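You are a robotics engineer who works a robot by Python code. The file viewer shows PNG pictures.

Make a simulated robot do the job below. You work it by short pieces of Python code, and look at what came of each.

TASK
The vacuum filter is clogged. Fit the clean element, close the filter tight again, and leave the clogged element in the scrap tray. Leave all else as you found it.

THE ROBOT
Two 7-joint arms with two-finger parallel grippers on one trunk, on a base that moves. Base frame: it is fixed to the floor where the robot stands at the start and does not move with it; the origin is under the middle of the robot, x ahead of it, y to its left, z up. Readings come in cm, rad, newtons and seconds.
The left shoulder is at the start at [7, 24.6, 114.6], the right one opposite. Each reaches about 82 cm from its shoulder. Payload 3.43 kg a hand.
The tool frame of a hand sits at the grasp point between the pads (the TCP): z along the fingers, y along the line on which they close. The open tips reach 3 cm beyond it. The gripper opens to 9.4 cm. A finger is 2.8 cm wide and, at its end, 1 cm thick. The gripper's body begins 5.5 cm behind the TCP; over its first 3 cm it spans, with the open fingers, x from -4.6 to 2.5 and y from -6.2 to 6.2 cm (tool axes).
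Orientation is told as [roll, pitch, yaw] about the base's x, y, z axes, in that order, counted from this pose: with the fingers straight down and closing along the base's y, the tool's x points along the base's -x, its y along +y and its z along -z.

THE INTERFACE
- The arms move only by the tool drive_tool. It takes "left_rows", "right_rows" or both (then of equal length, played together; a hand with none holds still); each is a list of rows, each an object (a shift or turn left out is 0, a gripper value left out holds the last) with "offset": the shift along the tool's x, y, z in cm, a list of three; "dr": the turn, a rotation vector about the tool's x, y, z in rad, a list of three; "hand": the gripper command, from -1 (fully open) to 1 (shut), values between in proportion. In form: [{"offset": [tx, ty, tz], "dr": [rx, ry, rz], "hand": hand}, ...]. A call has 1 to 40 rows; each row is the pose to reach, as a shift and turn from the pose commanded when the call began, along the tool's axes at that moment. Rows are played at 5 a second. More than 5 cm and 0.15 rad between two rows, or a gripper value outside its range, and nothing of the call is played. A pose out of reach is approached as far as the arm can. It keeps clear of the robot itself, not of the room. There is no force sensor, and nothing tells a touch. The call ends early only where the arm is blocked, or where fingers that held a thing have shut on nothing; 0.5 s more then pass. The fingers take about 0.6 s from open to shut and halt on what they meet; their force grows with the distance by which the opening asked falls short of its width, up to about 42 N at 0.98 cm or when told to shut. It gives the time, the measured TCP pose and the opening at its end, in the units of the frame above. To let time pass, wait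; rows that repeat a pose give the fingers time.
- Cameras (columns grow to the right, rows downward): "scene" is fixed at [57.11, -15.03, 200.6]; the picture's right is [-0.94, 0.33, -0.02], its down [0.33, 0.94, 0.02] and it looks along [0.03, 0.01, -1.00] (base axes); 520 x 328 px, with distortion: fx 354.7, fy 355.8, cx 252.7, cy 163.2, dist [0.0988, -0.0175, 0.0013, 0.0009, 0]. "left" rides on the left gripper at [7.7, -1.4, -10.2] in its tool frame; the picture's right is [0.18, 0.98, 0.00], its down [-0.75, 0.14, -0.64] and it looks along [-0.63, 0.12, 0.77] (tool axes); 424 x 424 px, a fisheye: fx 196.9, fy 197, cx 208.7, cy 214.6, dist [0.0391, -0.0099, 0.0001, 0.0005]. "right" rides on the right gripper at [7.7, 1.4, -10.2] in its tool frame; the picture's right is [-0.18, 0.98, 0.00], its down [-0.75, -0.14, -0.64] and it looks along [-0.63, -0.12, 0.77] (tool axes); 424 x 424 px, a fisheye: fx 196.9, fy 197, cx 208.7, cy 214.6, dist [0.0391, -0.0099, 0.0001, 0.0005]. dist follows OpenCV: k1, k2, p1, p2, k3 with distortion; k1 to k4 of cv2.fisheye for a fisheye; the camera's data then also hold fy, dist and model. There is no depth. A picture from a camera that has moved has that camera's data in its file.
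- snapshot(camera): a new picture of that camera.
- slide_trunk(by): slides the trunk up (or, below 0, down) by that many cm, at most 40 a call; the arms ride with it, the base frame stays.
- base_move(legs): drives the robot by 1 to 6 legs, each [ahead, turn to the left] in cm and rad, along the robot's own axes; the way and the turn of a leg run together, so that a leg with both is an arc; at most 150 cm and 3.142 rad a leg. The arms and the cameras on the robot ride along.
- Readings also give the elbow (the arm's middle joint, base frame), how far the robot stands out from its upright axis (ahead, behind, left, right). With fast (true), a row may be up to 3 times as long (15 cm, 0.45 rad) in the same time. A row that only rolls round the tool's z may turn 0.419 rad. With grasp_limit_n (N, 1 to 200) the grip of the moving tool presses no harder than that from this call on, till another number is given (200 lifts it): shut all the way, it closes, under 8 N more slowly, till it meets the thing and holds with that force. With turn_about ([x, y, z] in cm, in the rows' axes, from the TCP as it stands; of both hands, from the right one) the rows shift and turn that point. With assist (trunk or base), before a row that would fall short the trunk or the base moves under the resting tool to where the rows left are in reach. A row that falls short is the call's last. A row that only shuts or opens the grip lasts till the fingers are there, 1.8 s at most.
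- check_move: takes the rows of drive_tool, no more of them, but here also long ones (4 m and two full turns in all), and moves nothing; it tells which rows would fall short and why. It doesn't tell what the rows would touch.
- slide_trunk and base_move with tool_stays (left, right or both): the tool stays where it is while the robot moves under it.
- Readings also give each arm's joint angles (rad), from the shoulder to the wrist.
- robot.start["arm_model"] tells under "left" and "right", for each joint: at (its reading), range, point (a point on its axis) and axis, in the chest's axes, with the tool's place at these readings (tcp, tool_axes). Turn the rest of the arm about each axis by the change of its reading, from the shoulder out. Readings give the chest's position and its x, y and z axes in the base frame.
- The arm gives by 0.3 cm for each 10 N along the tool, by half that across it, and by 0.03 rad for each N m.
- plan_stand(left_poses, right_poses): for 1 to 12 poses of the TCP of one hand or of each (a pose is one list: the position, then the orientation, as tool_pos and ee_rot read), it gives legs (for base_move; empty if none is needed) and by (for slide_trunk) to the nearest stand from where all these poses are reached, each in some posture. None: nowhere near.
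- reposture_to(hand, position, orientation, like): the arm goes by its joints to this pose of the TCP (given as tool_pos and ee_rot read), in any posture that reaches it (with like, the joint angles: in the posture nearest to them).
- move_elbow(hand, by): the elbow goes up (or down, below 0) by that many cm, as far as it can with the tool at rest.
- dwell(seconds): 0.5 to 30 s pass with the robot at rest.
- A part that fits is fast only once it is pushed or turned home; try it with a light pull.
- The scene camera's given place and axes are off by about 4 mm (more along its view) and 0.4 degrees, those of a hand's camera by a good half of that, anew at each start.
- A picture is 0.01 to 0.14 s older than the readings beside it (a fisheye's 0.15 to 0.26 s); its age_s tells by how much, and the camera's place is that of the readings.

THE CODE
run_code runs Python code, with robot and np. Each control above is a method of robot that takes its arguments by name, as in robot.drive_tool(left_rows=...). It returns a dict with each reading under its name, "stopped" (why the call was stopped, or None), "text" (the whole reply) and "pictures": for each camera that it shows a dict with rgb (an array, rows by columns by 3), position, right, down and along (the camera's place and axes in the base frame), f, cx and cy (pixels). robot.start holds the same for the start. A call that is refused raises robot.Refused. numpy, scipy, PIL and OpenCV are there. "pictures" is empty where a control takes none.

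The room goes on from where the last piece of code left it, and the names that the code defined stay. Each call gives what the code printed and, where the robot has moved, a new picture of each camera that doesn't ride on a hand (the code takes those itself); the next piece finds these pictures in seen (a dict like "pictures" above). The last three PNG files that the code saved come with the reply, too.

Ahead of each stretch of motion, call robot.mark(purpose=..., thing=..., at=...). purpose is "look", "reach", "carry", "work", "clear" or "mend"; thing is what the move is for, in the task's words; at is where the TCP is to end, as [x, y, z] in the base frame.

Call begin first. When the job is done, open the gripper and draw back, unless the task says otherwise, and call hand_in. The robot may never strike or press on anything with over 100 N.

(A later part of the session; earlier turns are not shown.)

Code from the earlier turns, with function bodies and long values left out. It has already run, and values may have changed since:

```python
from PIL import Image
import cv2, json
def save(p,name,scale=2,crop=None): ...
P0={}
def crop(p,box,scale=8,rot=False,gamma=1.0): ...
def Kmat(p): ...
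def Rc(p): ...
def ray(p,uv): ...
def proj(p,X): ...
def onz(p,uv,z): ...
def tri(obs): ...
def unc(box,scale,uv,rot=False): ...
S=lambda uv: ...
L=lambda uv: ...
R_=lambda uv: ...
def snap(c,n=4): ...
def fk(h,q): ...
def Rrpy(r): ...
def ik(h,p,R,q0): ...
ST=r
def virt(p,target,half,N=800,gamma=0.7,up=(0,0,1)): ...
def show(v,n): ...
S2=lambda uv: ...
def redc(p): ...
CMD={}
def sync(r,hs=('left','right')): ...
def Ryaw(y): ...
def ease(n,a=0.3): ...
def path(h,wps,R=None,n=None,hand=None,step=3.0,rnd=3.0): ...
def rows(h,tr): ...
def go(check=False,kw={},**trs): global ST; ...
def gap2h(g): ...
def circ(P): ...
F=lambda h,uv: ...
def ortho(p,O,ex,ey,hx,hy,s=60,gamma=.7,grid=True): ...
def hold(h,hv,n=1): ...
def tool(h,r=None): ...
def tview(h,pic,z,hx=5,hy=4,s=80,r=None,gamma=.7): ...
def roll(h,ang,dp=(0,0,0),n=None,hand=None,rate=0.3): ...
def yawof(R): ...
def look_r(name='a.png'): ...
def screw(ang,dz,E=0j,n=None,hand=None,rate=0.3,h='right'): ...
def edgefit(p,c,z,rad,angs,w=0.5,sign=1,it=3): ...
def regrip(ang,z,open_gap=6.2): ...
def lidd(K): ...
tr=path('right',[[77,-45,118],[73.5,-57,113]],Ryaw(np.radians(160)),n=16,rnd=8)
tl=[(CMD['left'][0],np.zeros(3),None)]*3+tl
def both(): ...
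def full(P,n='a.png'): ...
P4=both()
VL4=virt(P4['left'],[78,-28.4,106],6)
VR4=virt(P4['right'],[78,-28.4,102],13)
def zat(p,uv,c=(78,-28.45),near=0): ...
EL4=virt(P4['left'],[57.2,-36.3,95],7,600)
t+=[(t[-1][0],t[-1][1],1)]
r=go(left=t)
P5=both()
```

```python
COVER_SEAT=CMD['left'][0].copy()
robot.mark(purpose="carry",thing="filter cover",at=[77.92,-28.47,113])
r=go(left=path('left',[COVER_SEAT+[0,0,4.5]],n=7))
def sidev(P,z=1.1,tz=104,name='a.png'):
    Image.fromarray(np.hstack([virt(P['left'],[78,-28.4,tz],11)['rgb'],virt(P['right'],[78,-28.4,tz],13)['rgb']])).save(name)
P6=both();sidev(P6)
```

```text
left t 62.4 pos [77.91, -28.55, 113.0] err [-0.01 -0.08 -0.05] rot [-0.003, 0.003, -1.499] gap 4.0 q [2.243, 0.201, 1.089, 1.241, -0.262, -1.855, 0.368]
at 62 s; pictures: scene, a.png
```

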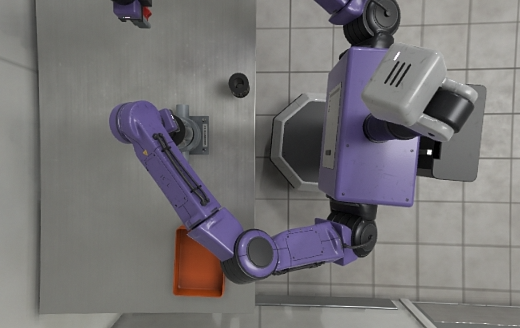

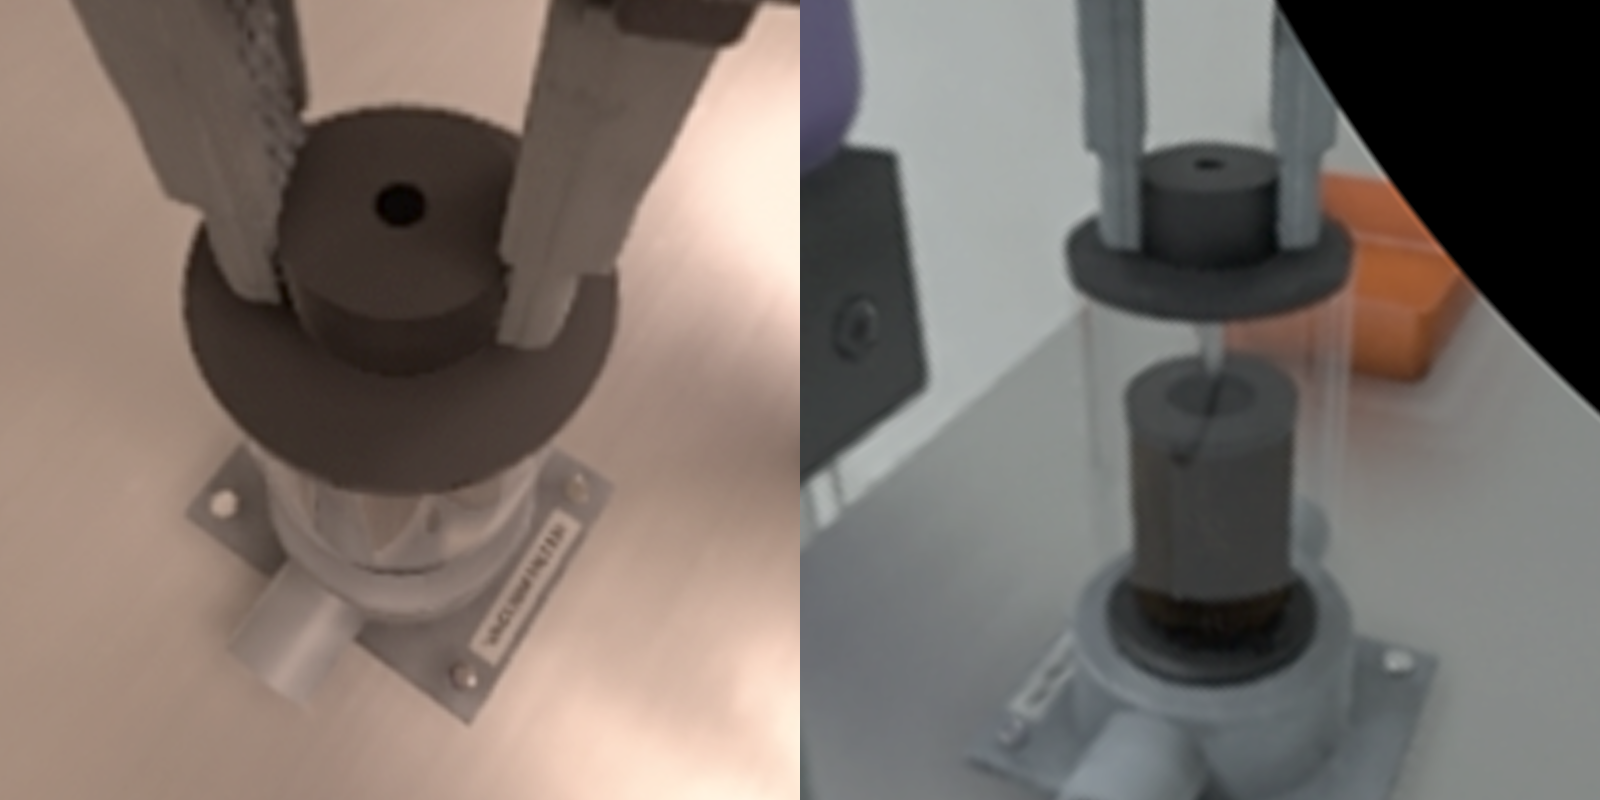

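```python
V=virt(P6['right'],[78,-28.4,104],13)
for n,uv,near in [('bowl bottom',(412,598),4.2),('el top',(412,397),0),('el bottom',(412,651),2.8),('oring',(412,683),3.7),('seat edge',(412,712),4.8)]: print(n,zat(V,uv,near=near))
print('el',zat(EL4,(296,176),c=(57.0,-36.4)),zat(EL4,(298,497),c=(57.0,-36.4),near=2.8))
show(virt(P6['right'],[78.4,-28.4,96],7,gamma=.8),'a.png')
tl=path('left',[[77.92,-28.47,125],[71,-13,124],[71,-13,105]],n=20,rnd=[2,8])
go(check=True,left=tl)
```

```text
bowl bottom [ 78.64 -32.62  99.29]
el top [ 78.39 -28.43 104.14]
el bottom [ 78.59 -31.22  95.79]
oring [ 78.64 -32.12  95.2 ]
seat edge [ 78.7  -33.22  94.97]
el [ 57.09 -36.5   98.92] [ 59.23 -34.71  90.59]
every row is in reach
at 62 s; pictures: scene, a.png
```

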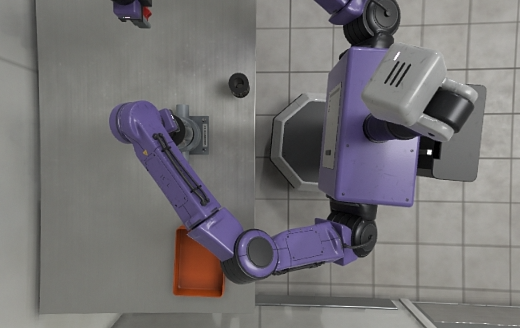

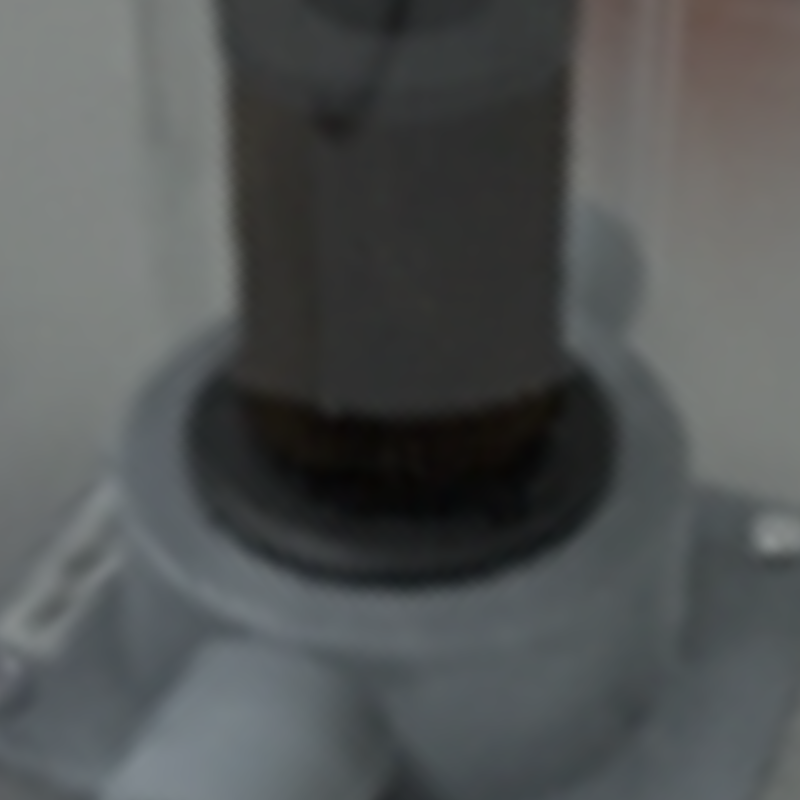

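```python
robot.mark(purpose="carry",thing="filter cover",at=[71,-13,103.8])
tl=path('left',[[77.92,-28.47,125],[71,-13,124],[71,-13,103.8]],n=26,rnd=[2,8])
r=go(left=tl)
P7=both();full(P7)
Image.fromarray(np.hstack([virt(P7['left'],[71,-13,96],11)['rgb'],virt(P7['right'],[71,-13,96],11)['rgb']])).save('b.png')
```

```text
left t 67.9 pos [71.13, -13.01, 103.9] err [ 0.13 -0.01  0.1 ] rot [-0.001, 0.002, -1.499] gap 4.0 q [2.307, 0.799, 1.037, 2.089, -0.628, -1.641, 0.518]
at 68 s; pictures: scene, a.png, b.png
```

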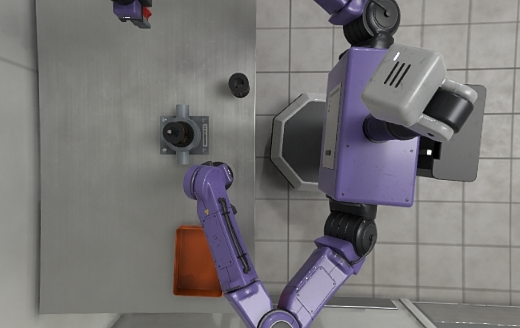

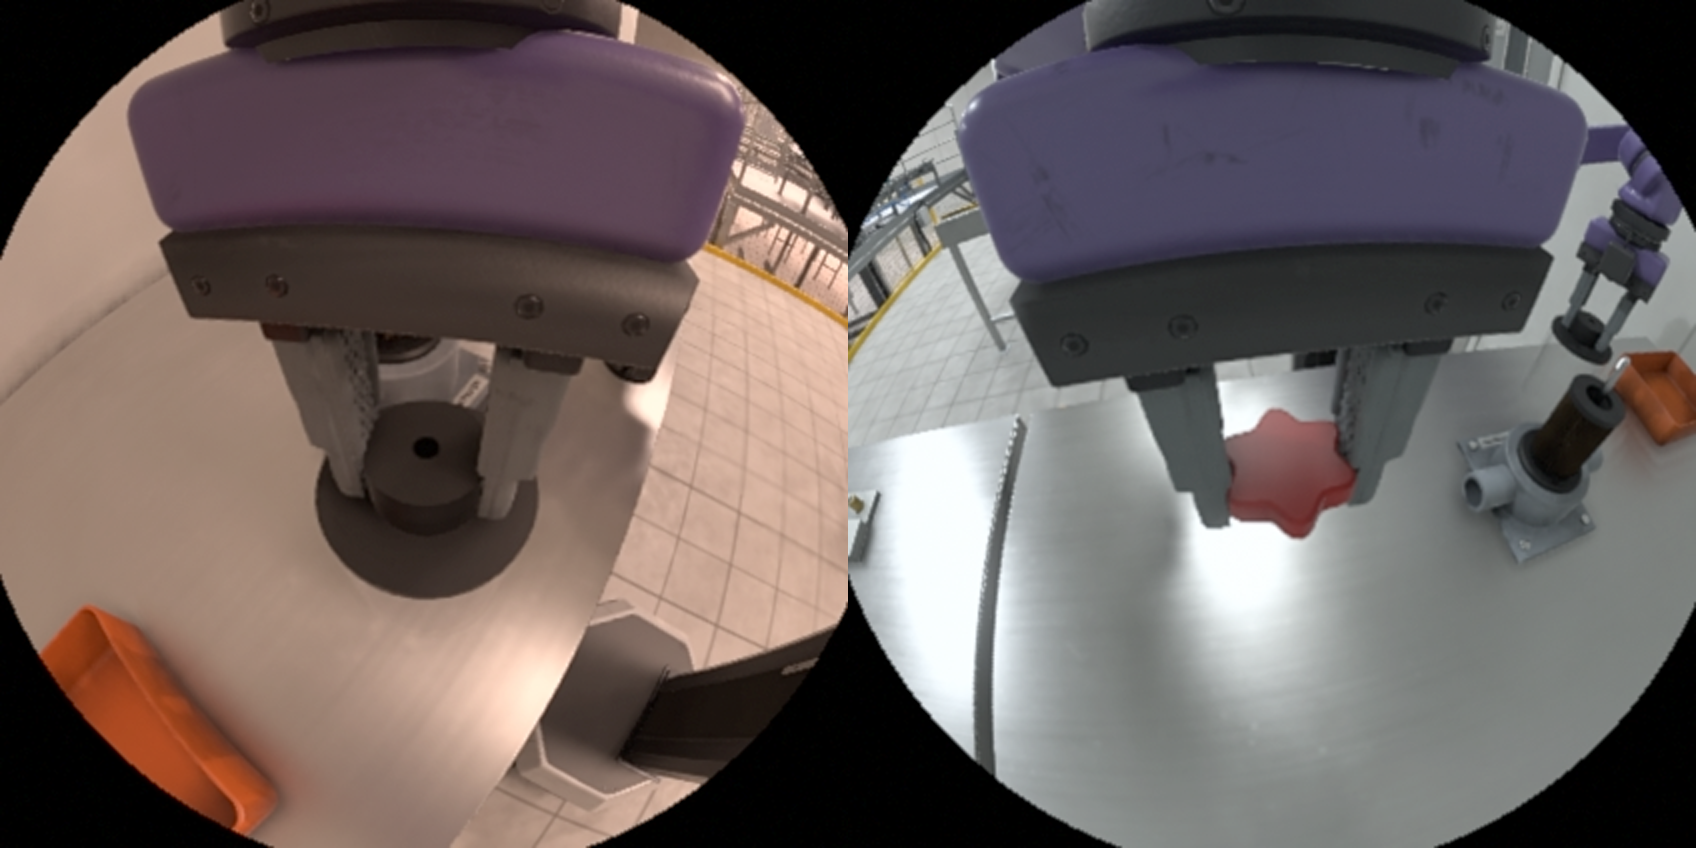

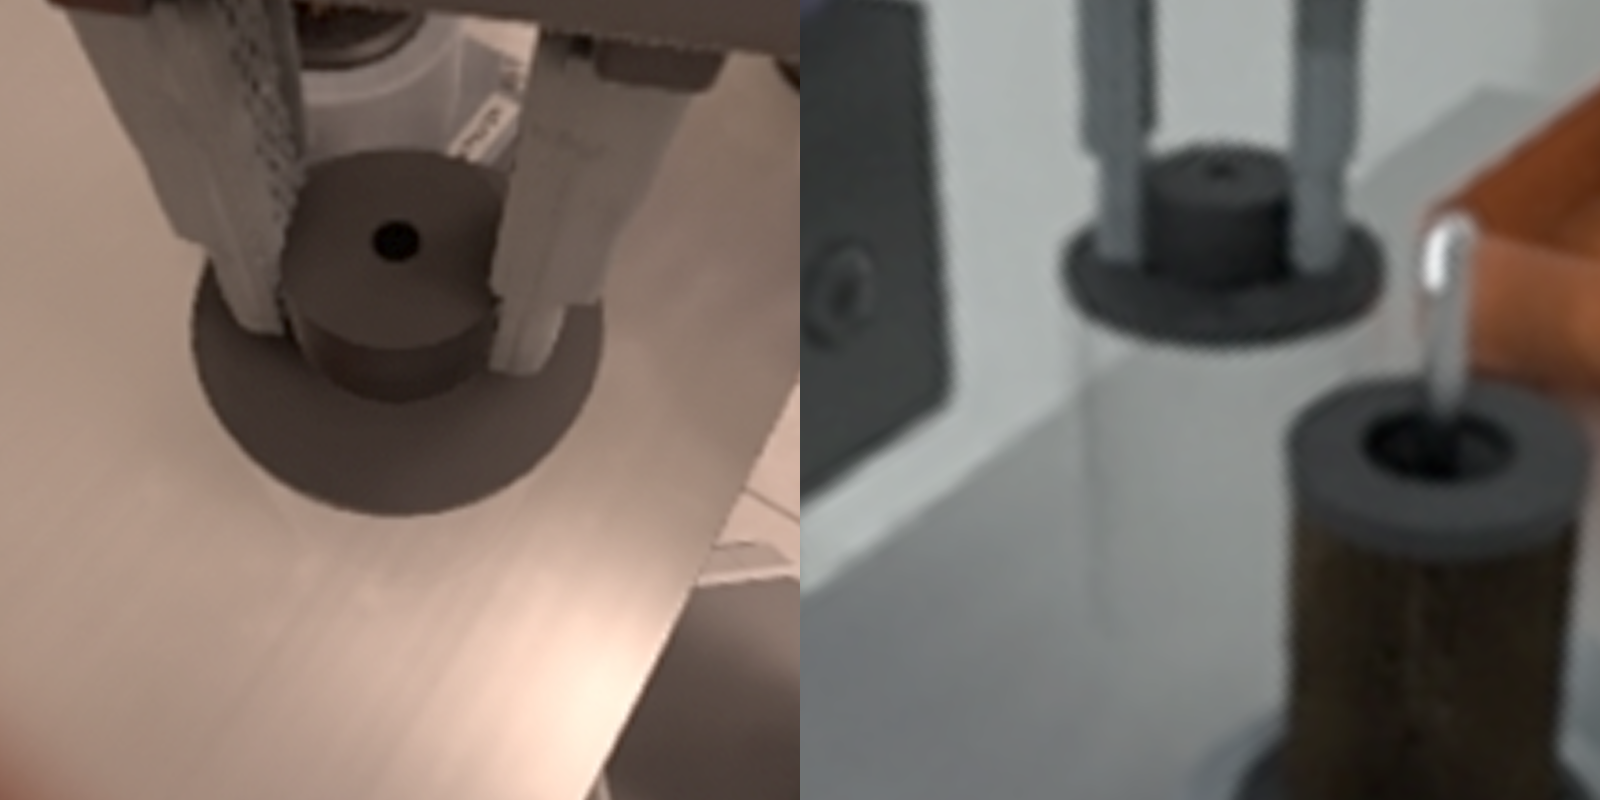

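```python
r=go(left=path('left',[[71,-13,103.4]],n=2))
print(r['chest position'],P7['r']['chest position'])
for x in (P7['r'],r): print(fk('left',x['left_joint angles'])[0])
```

```text
left t 68.7 pos [70.86, -13.16, 103.49] err [-0.14 -0.16  0.09] rot [-0.001, 0.002, -1.499] gap 4.0 q [2.306, 0.801, 1.033, 2.096, -0.637, -1.632, 0.52]
[26.9, -10.22, 114.66] [26.95, -10.23, 114.65]
[ 41.43647232  15.27858715 -10.73375932]
[ 41.3351943   15.2752478  -10.97701218]
at 69 s; pictures: scene
```

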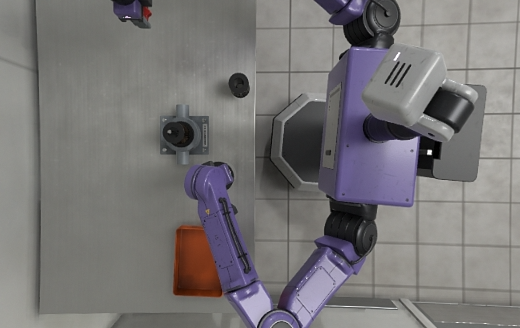

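```python
def shift(pa,pb,target,half,N=160):
    A=virt(pa,target,half,N,1.0)['rgb'].mean(2).astype(np.float32)
    q=dict(pa);q['rgb']=pb['rgb'];B=virt(q,target,half,N,1.0)['rgb'].mean(2).astype(np.float32)
    W=np.eye(2,3,dtype=np.float32)
    cc,W=cv2.findTransformECC(A,B,W,cv2.MOTION_TRANSLATION,(3,100,1e-6),None,5)
    return (W[:,2]*2*half/N).round(3),round(cc,3)
P8=both()
print('cover',shift(P7['right'],P8['right'],[71,-13,103],4),'base',shift(P7['right'],P8['right'],[77,-31,93],6))
print('in hand',shift(P7['left'],P8['left'],[71,-13,102.5],1.5))
```

```text
cover (array([-0.074,  0.254], dtype=float32), 0.993) base (array([0.005, 0.002], dtype=float32), 1.0)
in hand (array([ 0.001, -0.002], dtype=float32), 0.996)
at 69 s; pictures: none, as the robot has not moved
```

```python
r=go(left=path('left',[[71,-13,103.0]],n=2))
P9=both()
print('cover',shift(P8['right'],P9['right'],[71,-13,103],4),'base',shift(P8['right'],P9['right'],[77,-31,93],6))
print('in hand',shift(P8['left'],P9['left'],[71,-13,102.5],1.5))
```

```text
left t 69.5 pos [70.86, -13.16, 103.49] err [-0.14 -0.16  0.49] rot [-0.001, 0.002, -1.499] gap 4.01 q [2.304, 0.799, 1.031, 2.093, -0.639, -1.632, 0.517]
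cover (array([0.05 , 0.042], dtype=float32), 0.999) base (array([0.067, 0.048], dtype=float32), 0.997)
in hand (array([-0.,  0.], dtype=float32), 0.997)
at 69 s; pictures: scene
```

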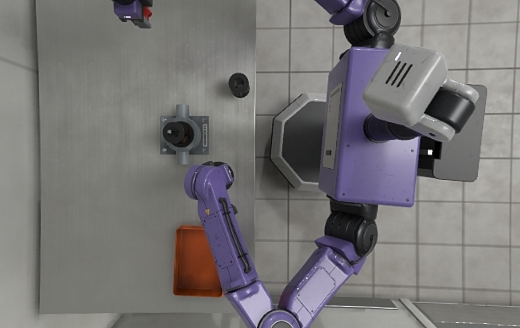

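```python
COVER_PARK=np.array([71,-13,103.5])
robot.mark(purpose="clear",thing="filter cover",at=[71,-13,103.5])
r=go(left=[(COVER_PARK,np.zeros(3),gap2h(8))])
P10=both();print('in hand',shift(P9['left'],P10['left'],[71,-13,102.5],1.2))
robot.mark(purpose="reach",thing="clogged element",at=[77.92,-28.47,104.5])
r=go(left=path('left',[[71,-13,113],[77.92,-28.47,116],[77.92,-28.47,108.5]],n=14,rnd=[5,4]))
P11=both();sidev(P11,tz=102)
for z in (103.7,104,104.3): print(z,edgefit(P11['left'],(78,-28.6),z,2.8,np.arange(90,271,5),w=.8))
```

```text
left t 70.4 pos [71.03, -12.98, 103.54] err [0.03 0.02 0.04] rot [-0.003, 0.002, -1.499] gap 8.04 q [2.307, 0.801, 1.03, 2.098, -0.639, -1.628, 0.518]
in hand (array([-0.081, -0.085], dtype=float32), 0.894)
left t 73.6 pos [77.76, -28.61, 108.56] err [-0.16 -0.14  0.06] rot [-0.001, 0.002, -1.499] gap 8.04 q [2.154, 0.239, 1.122, 1.319, -0.401, -1.768, 0.384]
103.7 (array([ 78.178, -28.917]), 2.998, 0.006)
104 (array([ 78.131, -28.76 ]), 2.941, 0.004)
104.3 (array([ 78.088, -28.603]), 2.883, 0.002)
at 74 s; pictures: scene, a.png
```

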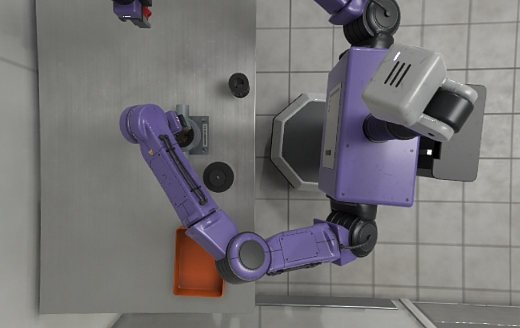

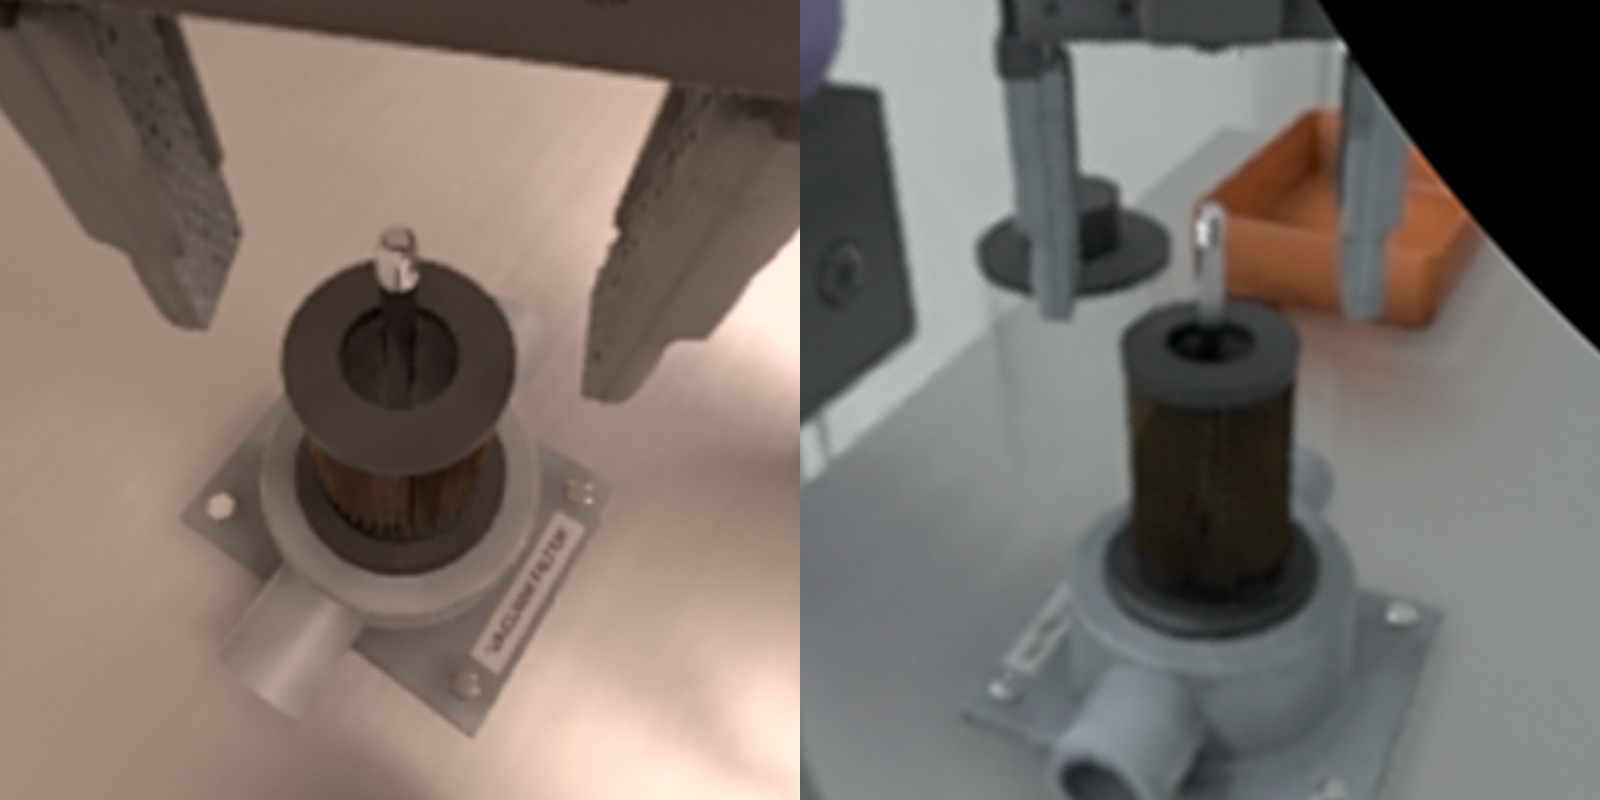

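```python
t=path('left',[[77.92,-28.47,104.65]],n=4,hand=(gap2h(8),gap2h(7.4)))
t+=[(t[-1][0],t[-1][1],1)]
r=go(left=t,kw={'grasp_limit_n':25})
P12=both();sidev(P12,tz=102)
EL_SEAT=CMD['left'][0].copy()
Image.fromarray(tview('left',P12['left'],0.35,hy=5,gamma=.5)).save('b.png')
```

```text
left t 75.6 pos [77.81, -28.58, 104.52] err [-0.11 -0.11 -0.13] rot [-0.001, 0.003, -1.499] gap 5.71 q [2.112, 0.246, 1.087, 1.372, -0.48, -1.663, 0.36]
at 76 s; pictures: scene, a.png, b.png
```

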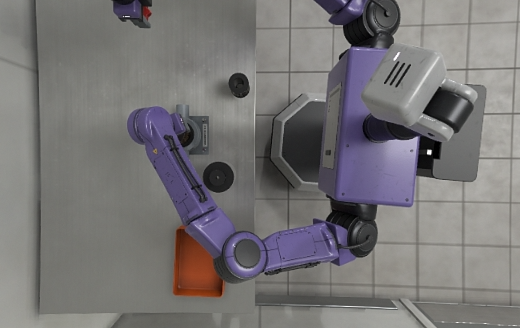

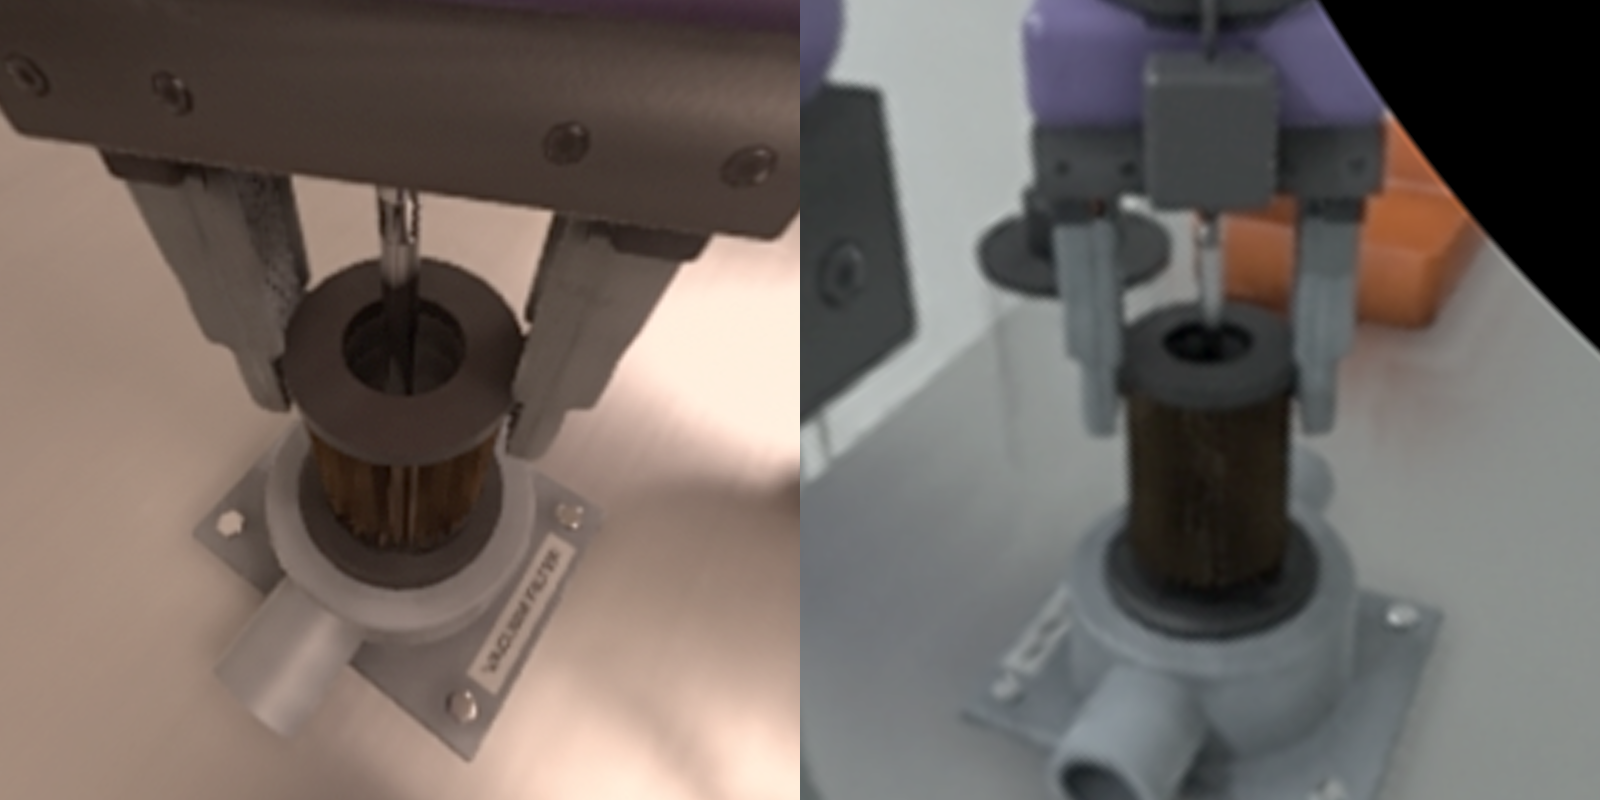

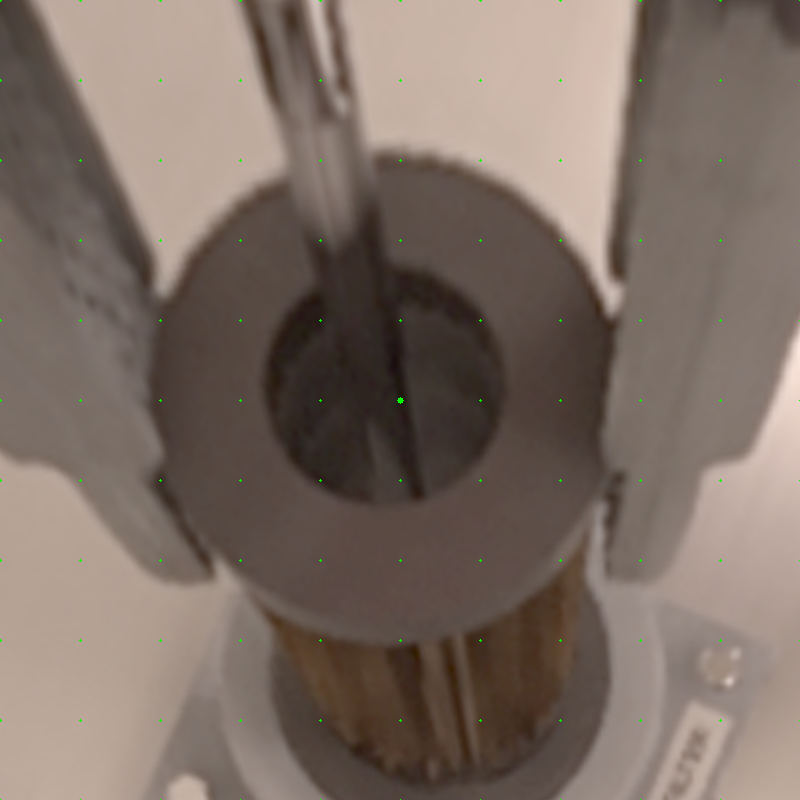

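```python
robot.mark(purpose="work",thing="clogged element",at=[77.92,-28.47,109.6])
t=[(EL_SEAT+[0,0,d],np.zeros(3),None) for d in (.2,.5,.9,1.4,2.1,3.0,4.1,5)]
r=go(left=t)
P13=both();sidev(P13,tz=102)
print('in hand',shift(P12['left'],P13['left'],[78,-27.5,104.3],2))
show(virt(P13['right'],[78.4,-28.4,97],7,gamma=.6),'b.png')
```

```text
left t 77.9 pos [78.05, -28.56, 109.65] err [ 0.13 -0.09  0.  ] rot [-0.003, 0.003, -1.499] gap 5.73 q [2.173, 0.234, 1.117, 1.306, -0.372, -1.791, 0.38]
in hand (array([-0.028,  0.004], dtype=float32), 0.413)
at 78 s; pictures: scene, a.png, b.png
```

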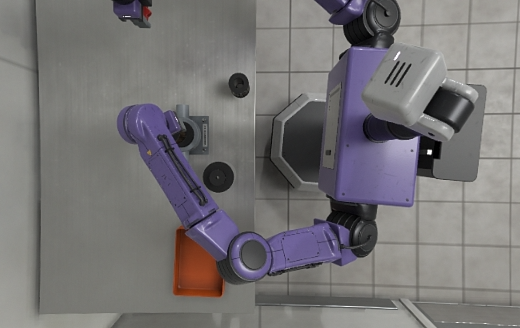

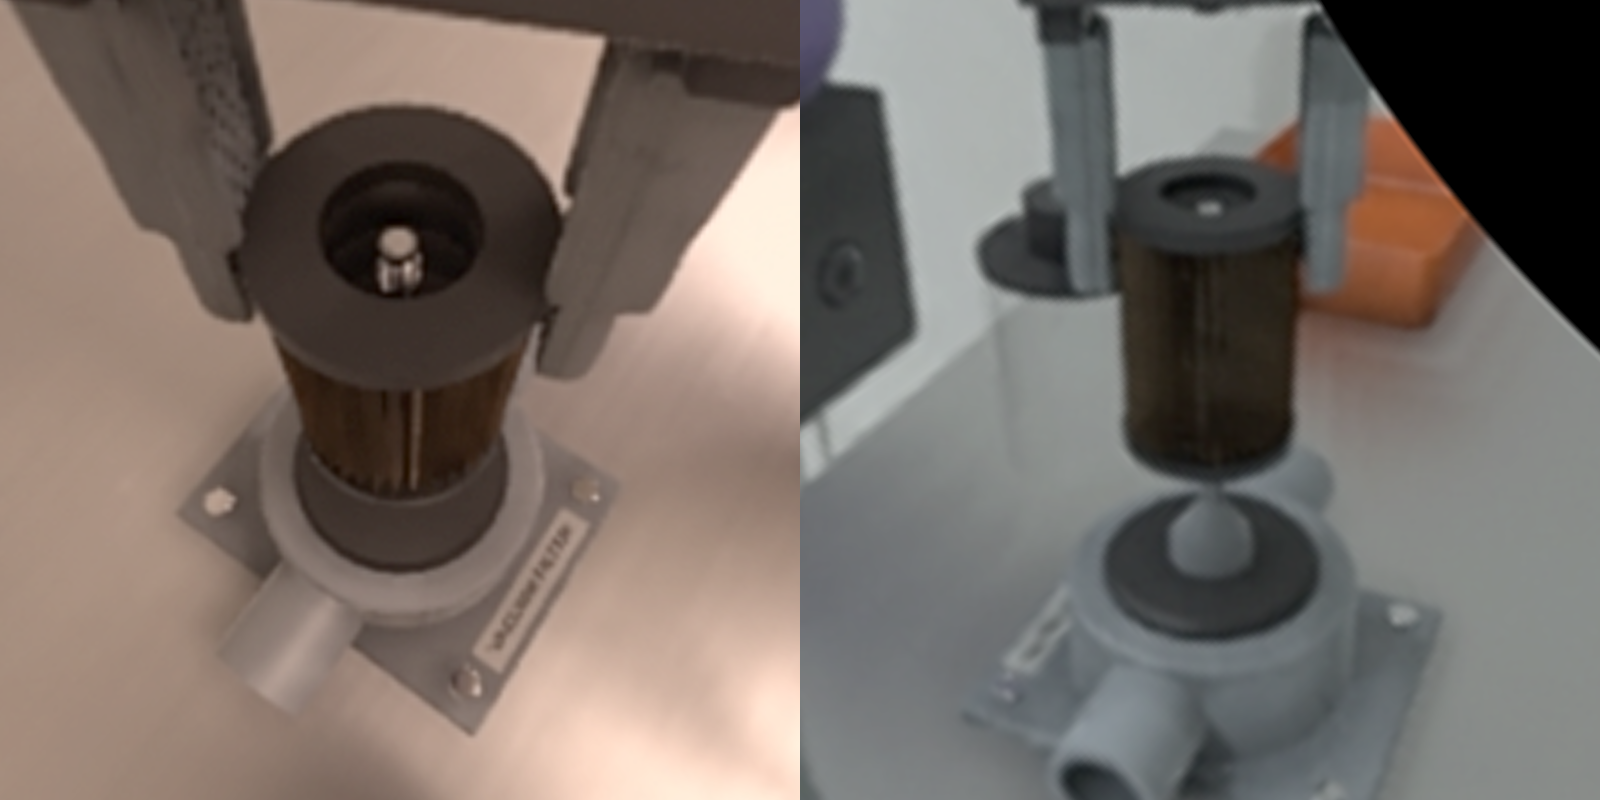

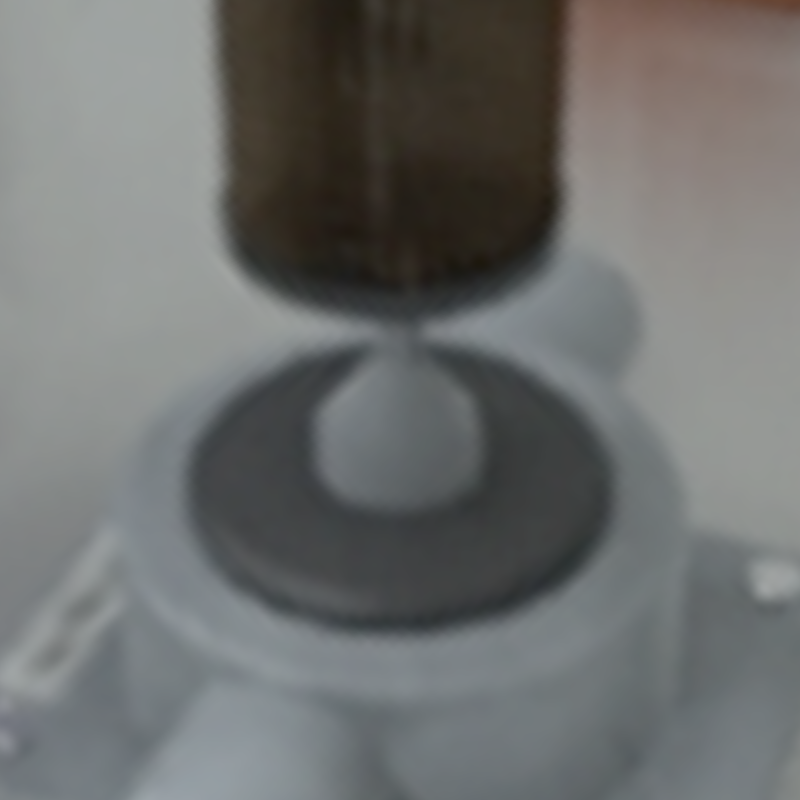

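```python
print([onz(*F('left',uv),95).round(1) for uv in[(303,589),(427,690),(168,725),(283,847)]])
robot.mark(purpose="carry",thing="clogged element",at=[85,8.5,99.2])
tl=path('left',[[77.92,-28.47,121],[85,8.5,117],[85,8.5,99.2]],n=25,rnd=[2,10])
go(check=True,left=tl)
r=go(left=tl)
P14=both();full(P14)
Image.fromarray(np.hstack([virt(P14['left'],[85,8.5,95],13)['rgb'],virt(P14['right'],[78,-28.4,102],11)['rgb']])).save('b.png')
```

```text
[array([88.5, -2.2, 95. ]), array([75.2,  3.1, 95. ]), array([95.9, 15.5, 95. ]), array([82.3, 20.9, 95. ])]
every row is in reach
left t 83.1 pos [84.81, 8.47, 99.34] err [-0.19 -0.03  0.14] rot [-0.001, 0.003, -1.499] gap 5.73 q [2.286, 1.384, 0.894, 1.885, -0.836, -1.899, -0.012]
at 83 s; pictures: scene, a.png, b.png
```

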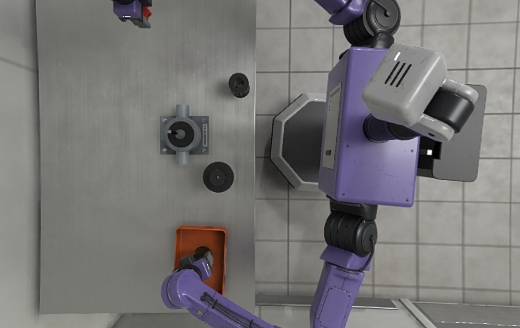

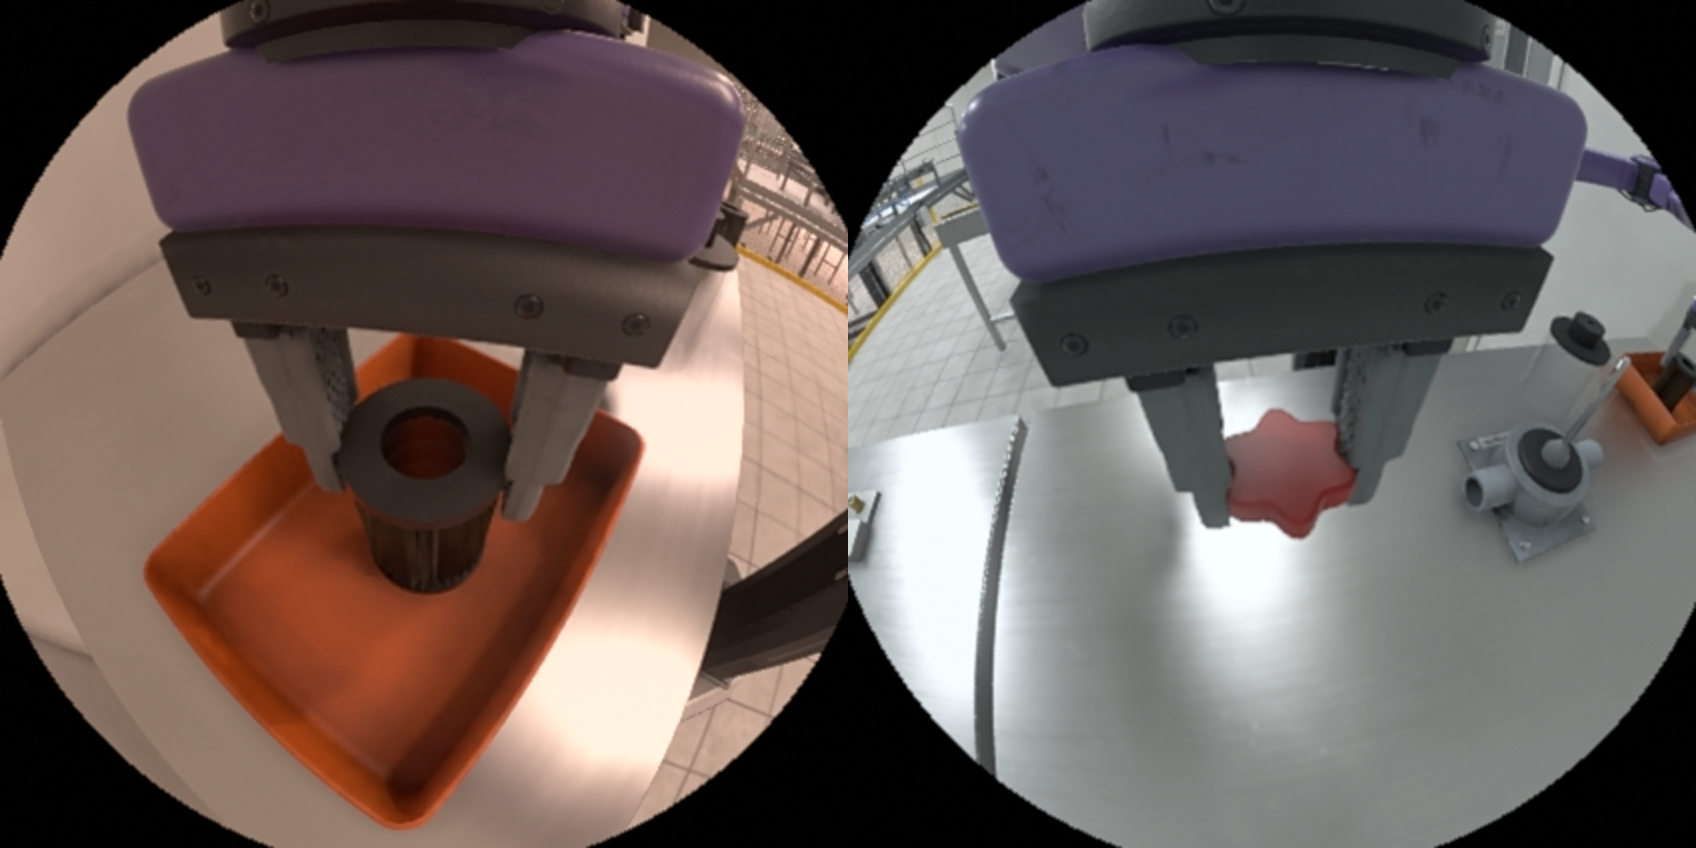

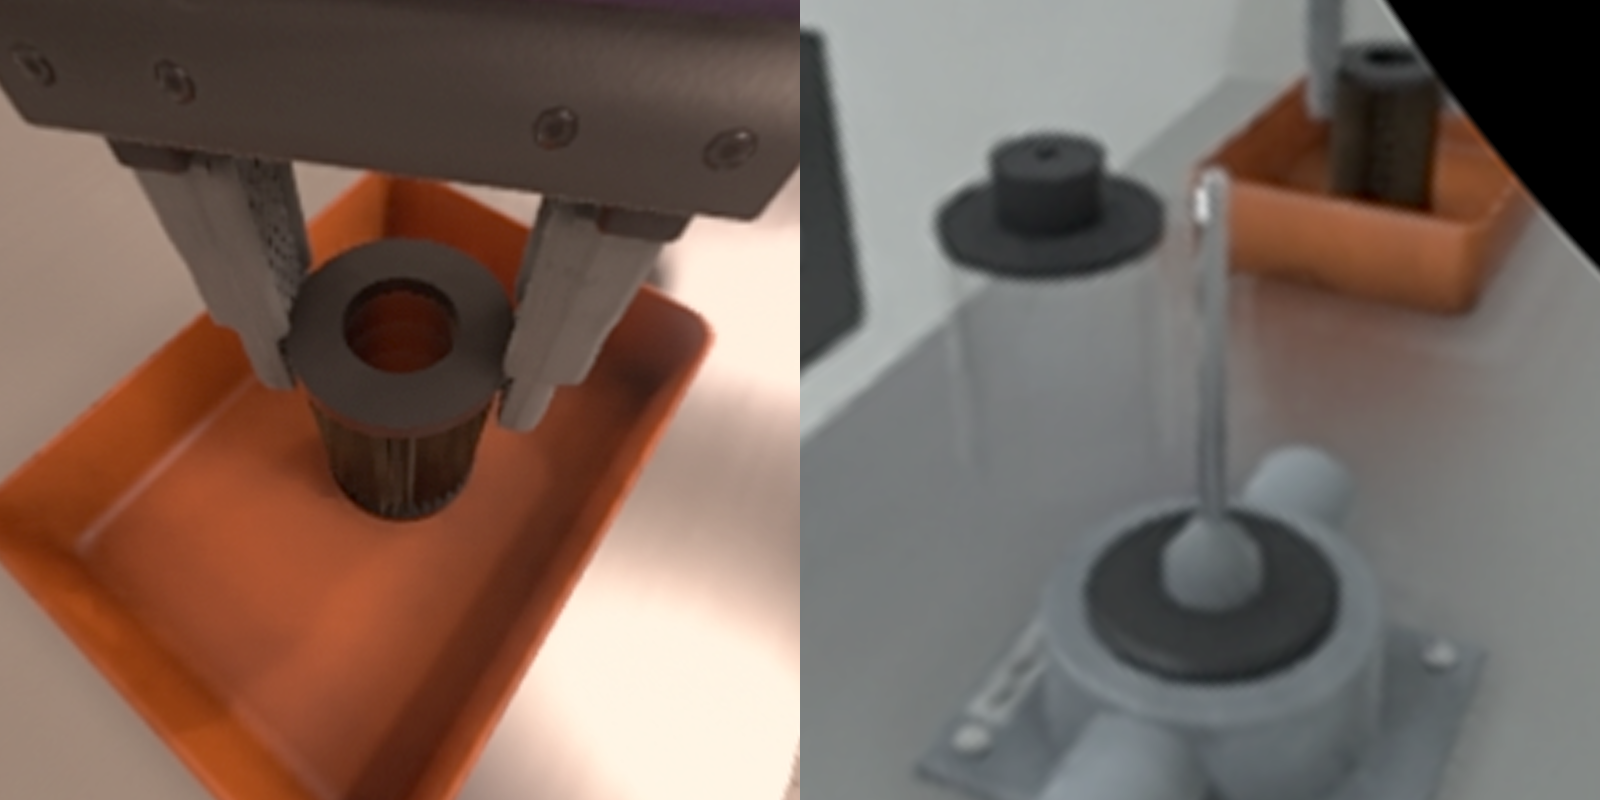

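```python
robot.mark(purpose="clear",thing="clogged element",at=[85,8.5,99.2])
r=go(left=hold('left',gap2h(8)))
tl=path('left',[[85,8.5,113],[56.95,-36.25,113],[56.95,-36.25,103.8]],n=24,rnd=[7,6])
print(np.array([t[0] for t in tl]).round(1).tolist())
c=robot.check_move(left_rows=rows('left',tl));print(c['text'])
if 'every row' in c['text']:
    robot.mark(purpose="reach",thing="clean element",at=[56.95,-36.25,103.8])
    r=go(left=tl)
    P15=both();full(P15)
    for z in (98.4,98.7,99): print(z,edgefit(P15['left'],(57,-36.4),z,2.8,np.arange(90,271,5),w=.9))
    Image.fromarray(np.hstack([tview('left',P15['left'],5.05,hy=5,gamma=.5),tview('left',P11['left'],4.2,hy=5,gamma=.5,r=P11['r'])])).save('b.png')
```

```text
left t 83.7 pos [84.78, 8.48, 99.14] err [-0.22 -0.02 -0.06] rot [-0.003, 0.003, -1.499] gap 7.99 q [2.283, 1.382, 0.892, 1.885, -0.84, -1.895, -0.016]
[[85.0, 8.5, 99.5], [85.0, 8.5, 100.4], [85.0, 8.5, 101.9], [85.0, 8.5, 103.9], [85.0, 8.5, 106.6], [84.6, 7.9, 109.7], [83.2, 5.6, 112.3], [81.0, 2.1, 113.0], [78.7, -1.5, 113.0], [76.5, -5.1, 113.0], [74.2, -8.7, 113.0], [72.0, -12.2, 113.0], [69.7, -15.8, 113.0], [67.5, -19.4, 113.0], [65.2, -23.0, 113.0], [63.0, -26.6, 113.0], [60.7, -30.2, 113.0], [58.7, -33.4, 112.7], [57.3, -35.7, 111.0], [57.0, -36.2, 108.5], [57.0, -36.2, 106.4], [57.0, -36.2, 105.0], [57.0, -36.2, 104.1], [57.0, -36.2, 103.8]]
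every row is in reach
left t 88.9 pos [56.89, -36.31, 103.88] err [-0.06 -0.06  0.08] rot [-0.001, 0.003, -1.499] gap 7.99 q [2.232, -0.07, 1.218, 1.571, -0.435, -1.492, 0.752]
98.4 (array([ 57.077, -36.544]), 2.943, 0.002)
98.7 (array([ 57.037, -36.396]), 2.888, 0.0)
99 (array([ 56.998, -36.248]), 2.833, 0.001)
at 89 s; pictures: scene, a.png, b.png
```

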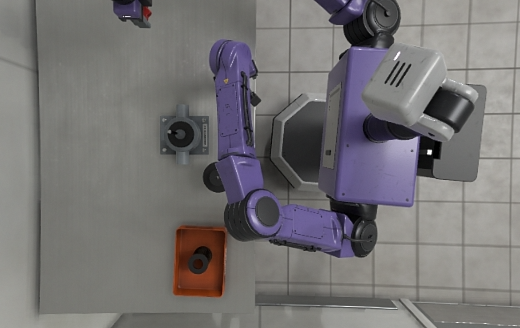

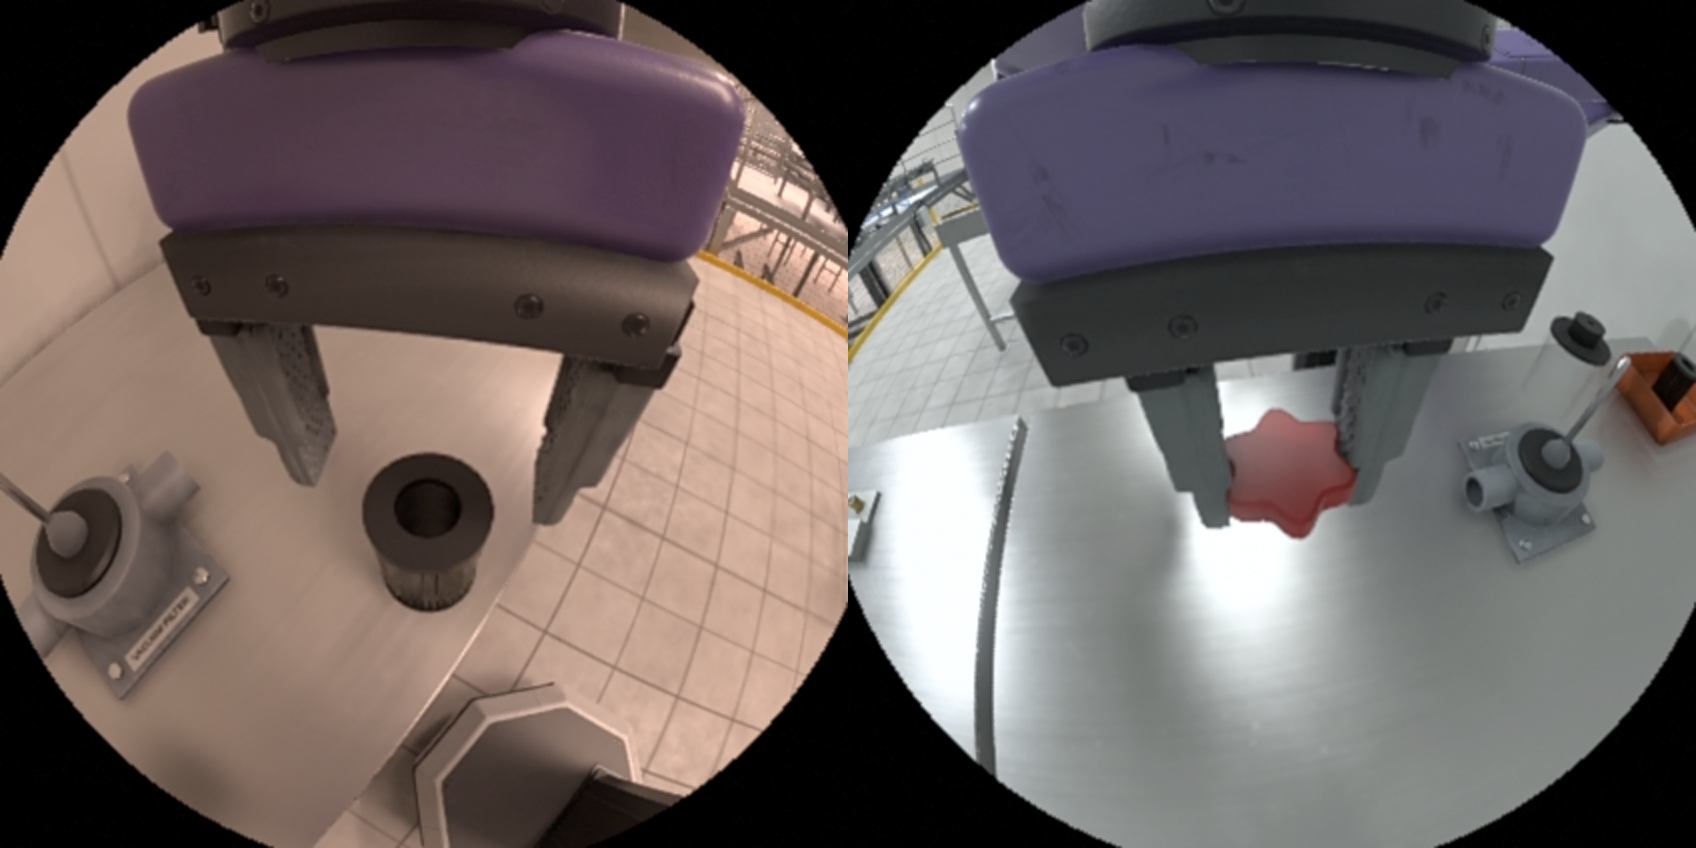

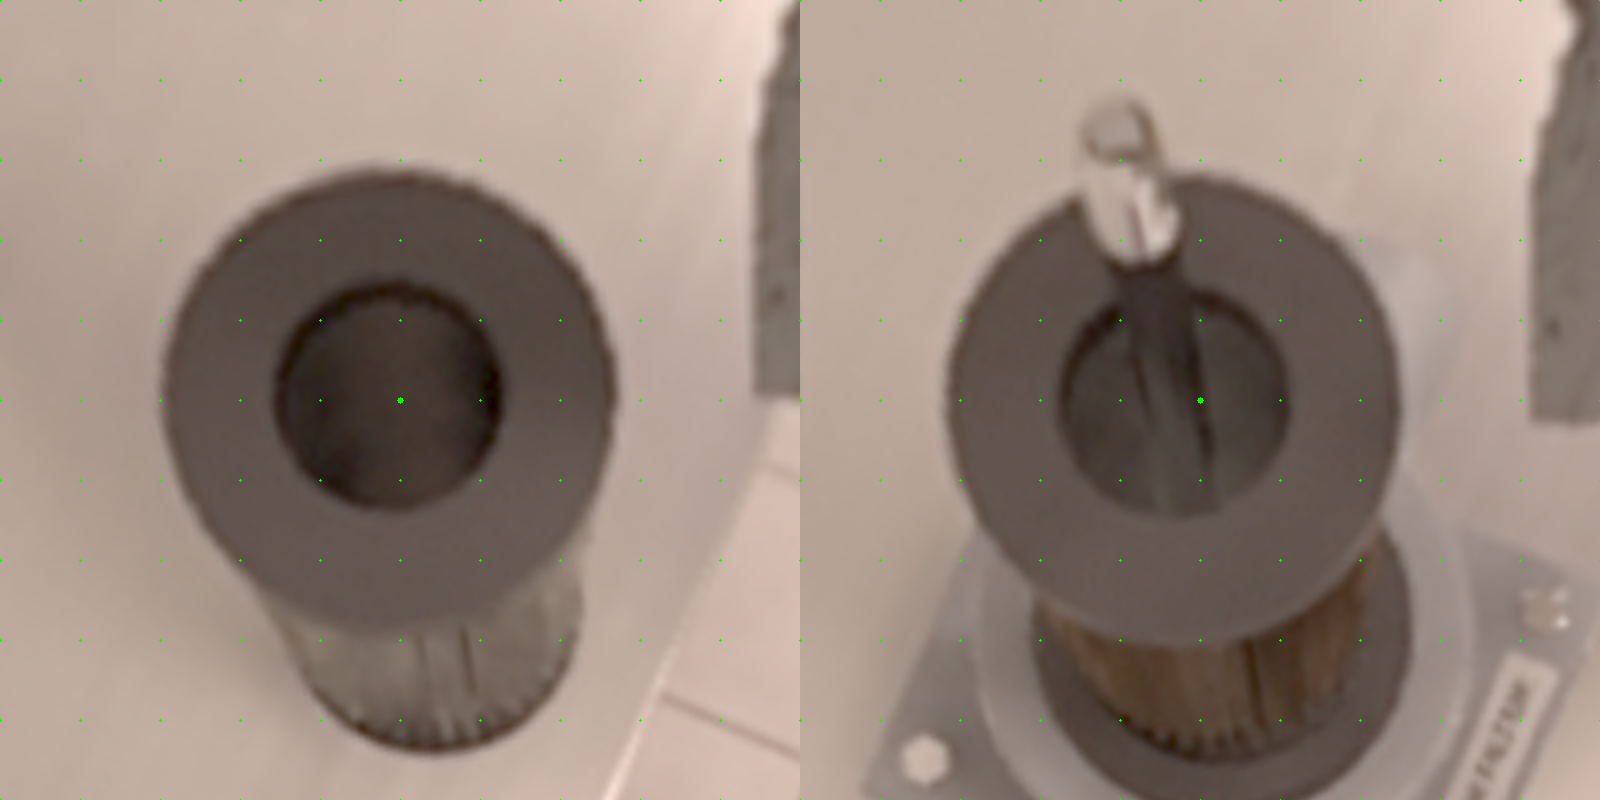

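```python
robot.mark(purpose="reach",thing="clean element",at=[56.85,-36.35,99.1])
t=path('left',[[56.85,-36.35,99.1]],n=5,hand=(gap2h(8),gap2h(7.2)))
t+=[(t[-1][0],t[-1][1],1)]
r=go(left=t,kw={'grasp_limit_n':25})
P16=both()
Image.fromarray(np.hstack([tview('left',P16['left'],.35,hy=5,gamma=.5),tview('left',P12['left'],.35,hy=5,gamma=.5,r=P12['r'])])).save('b.png')
```

```text
left t 91.2 pos [56.79, -36.5, 99.01] err [-0.06 -0.15 -0.09] rot [-0.002, 0.005, -1.5] gap 5.69 q [2.161, -0.105, 1.164, 1.588, -0.536, -1.386, 0.745]
at 91 s; pictures: scene, b.png
```

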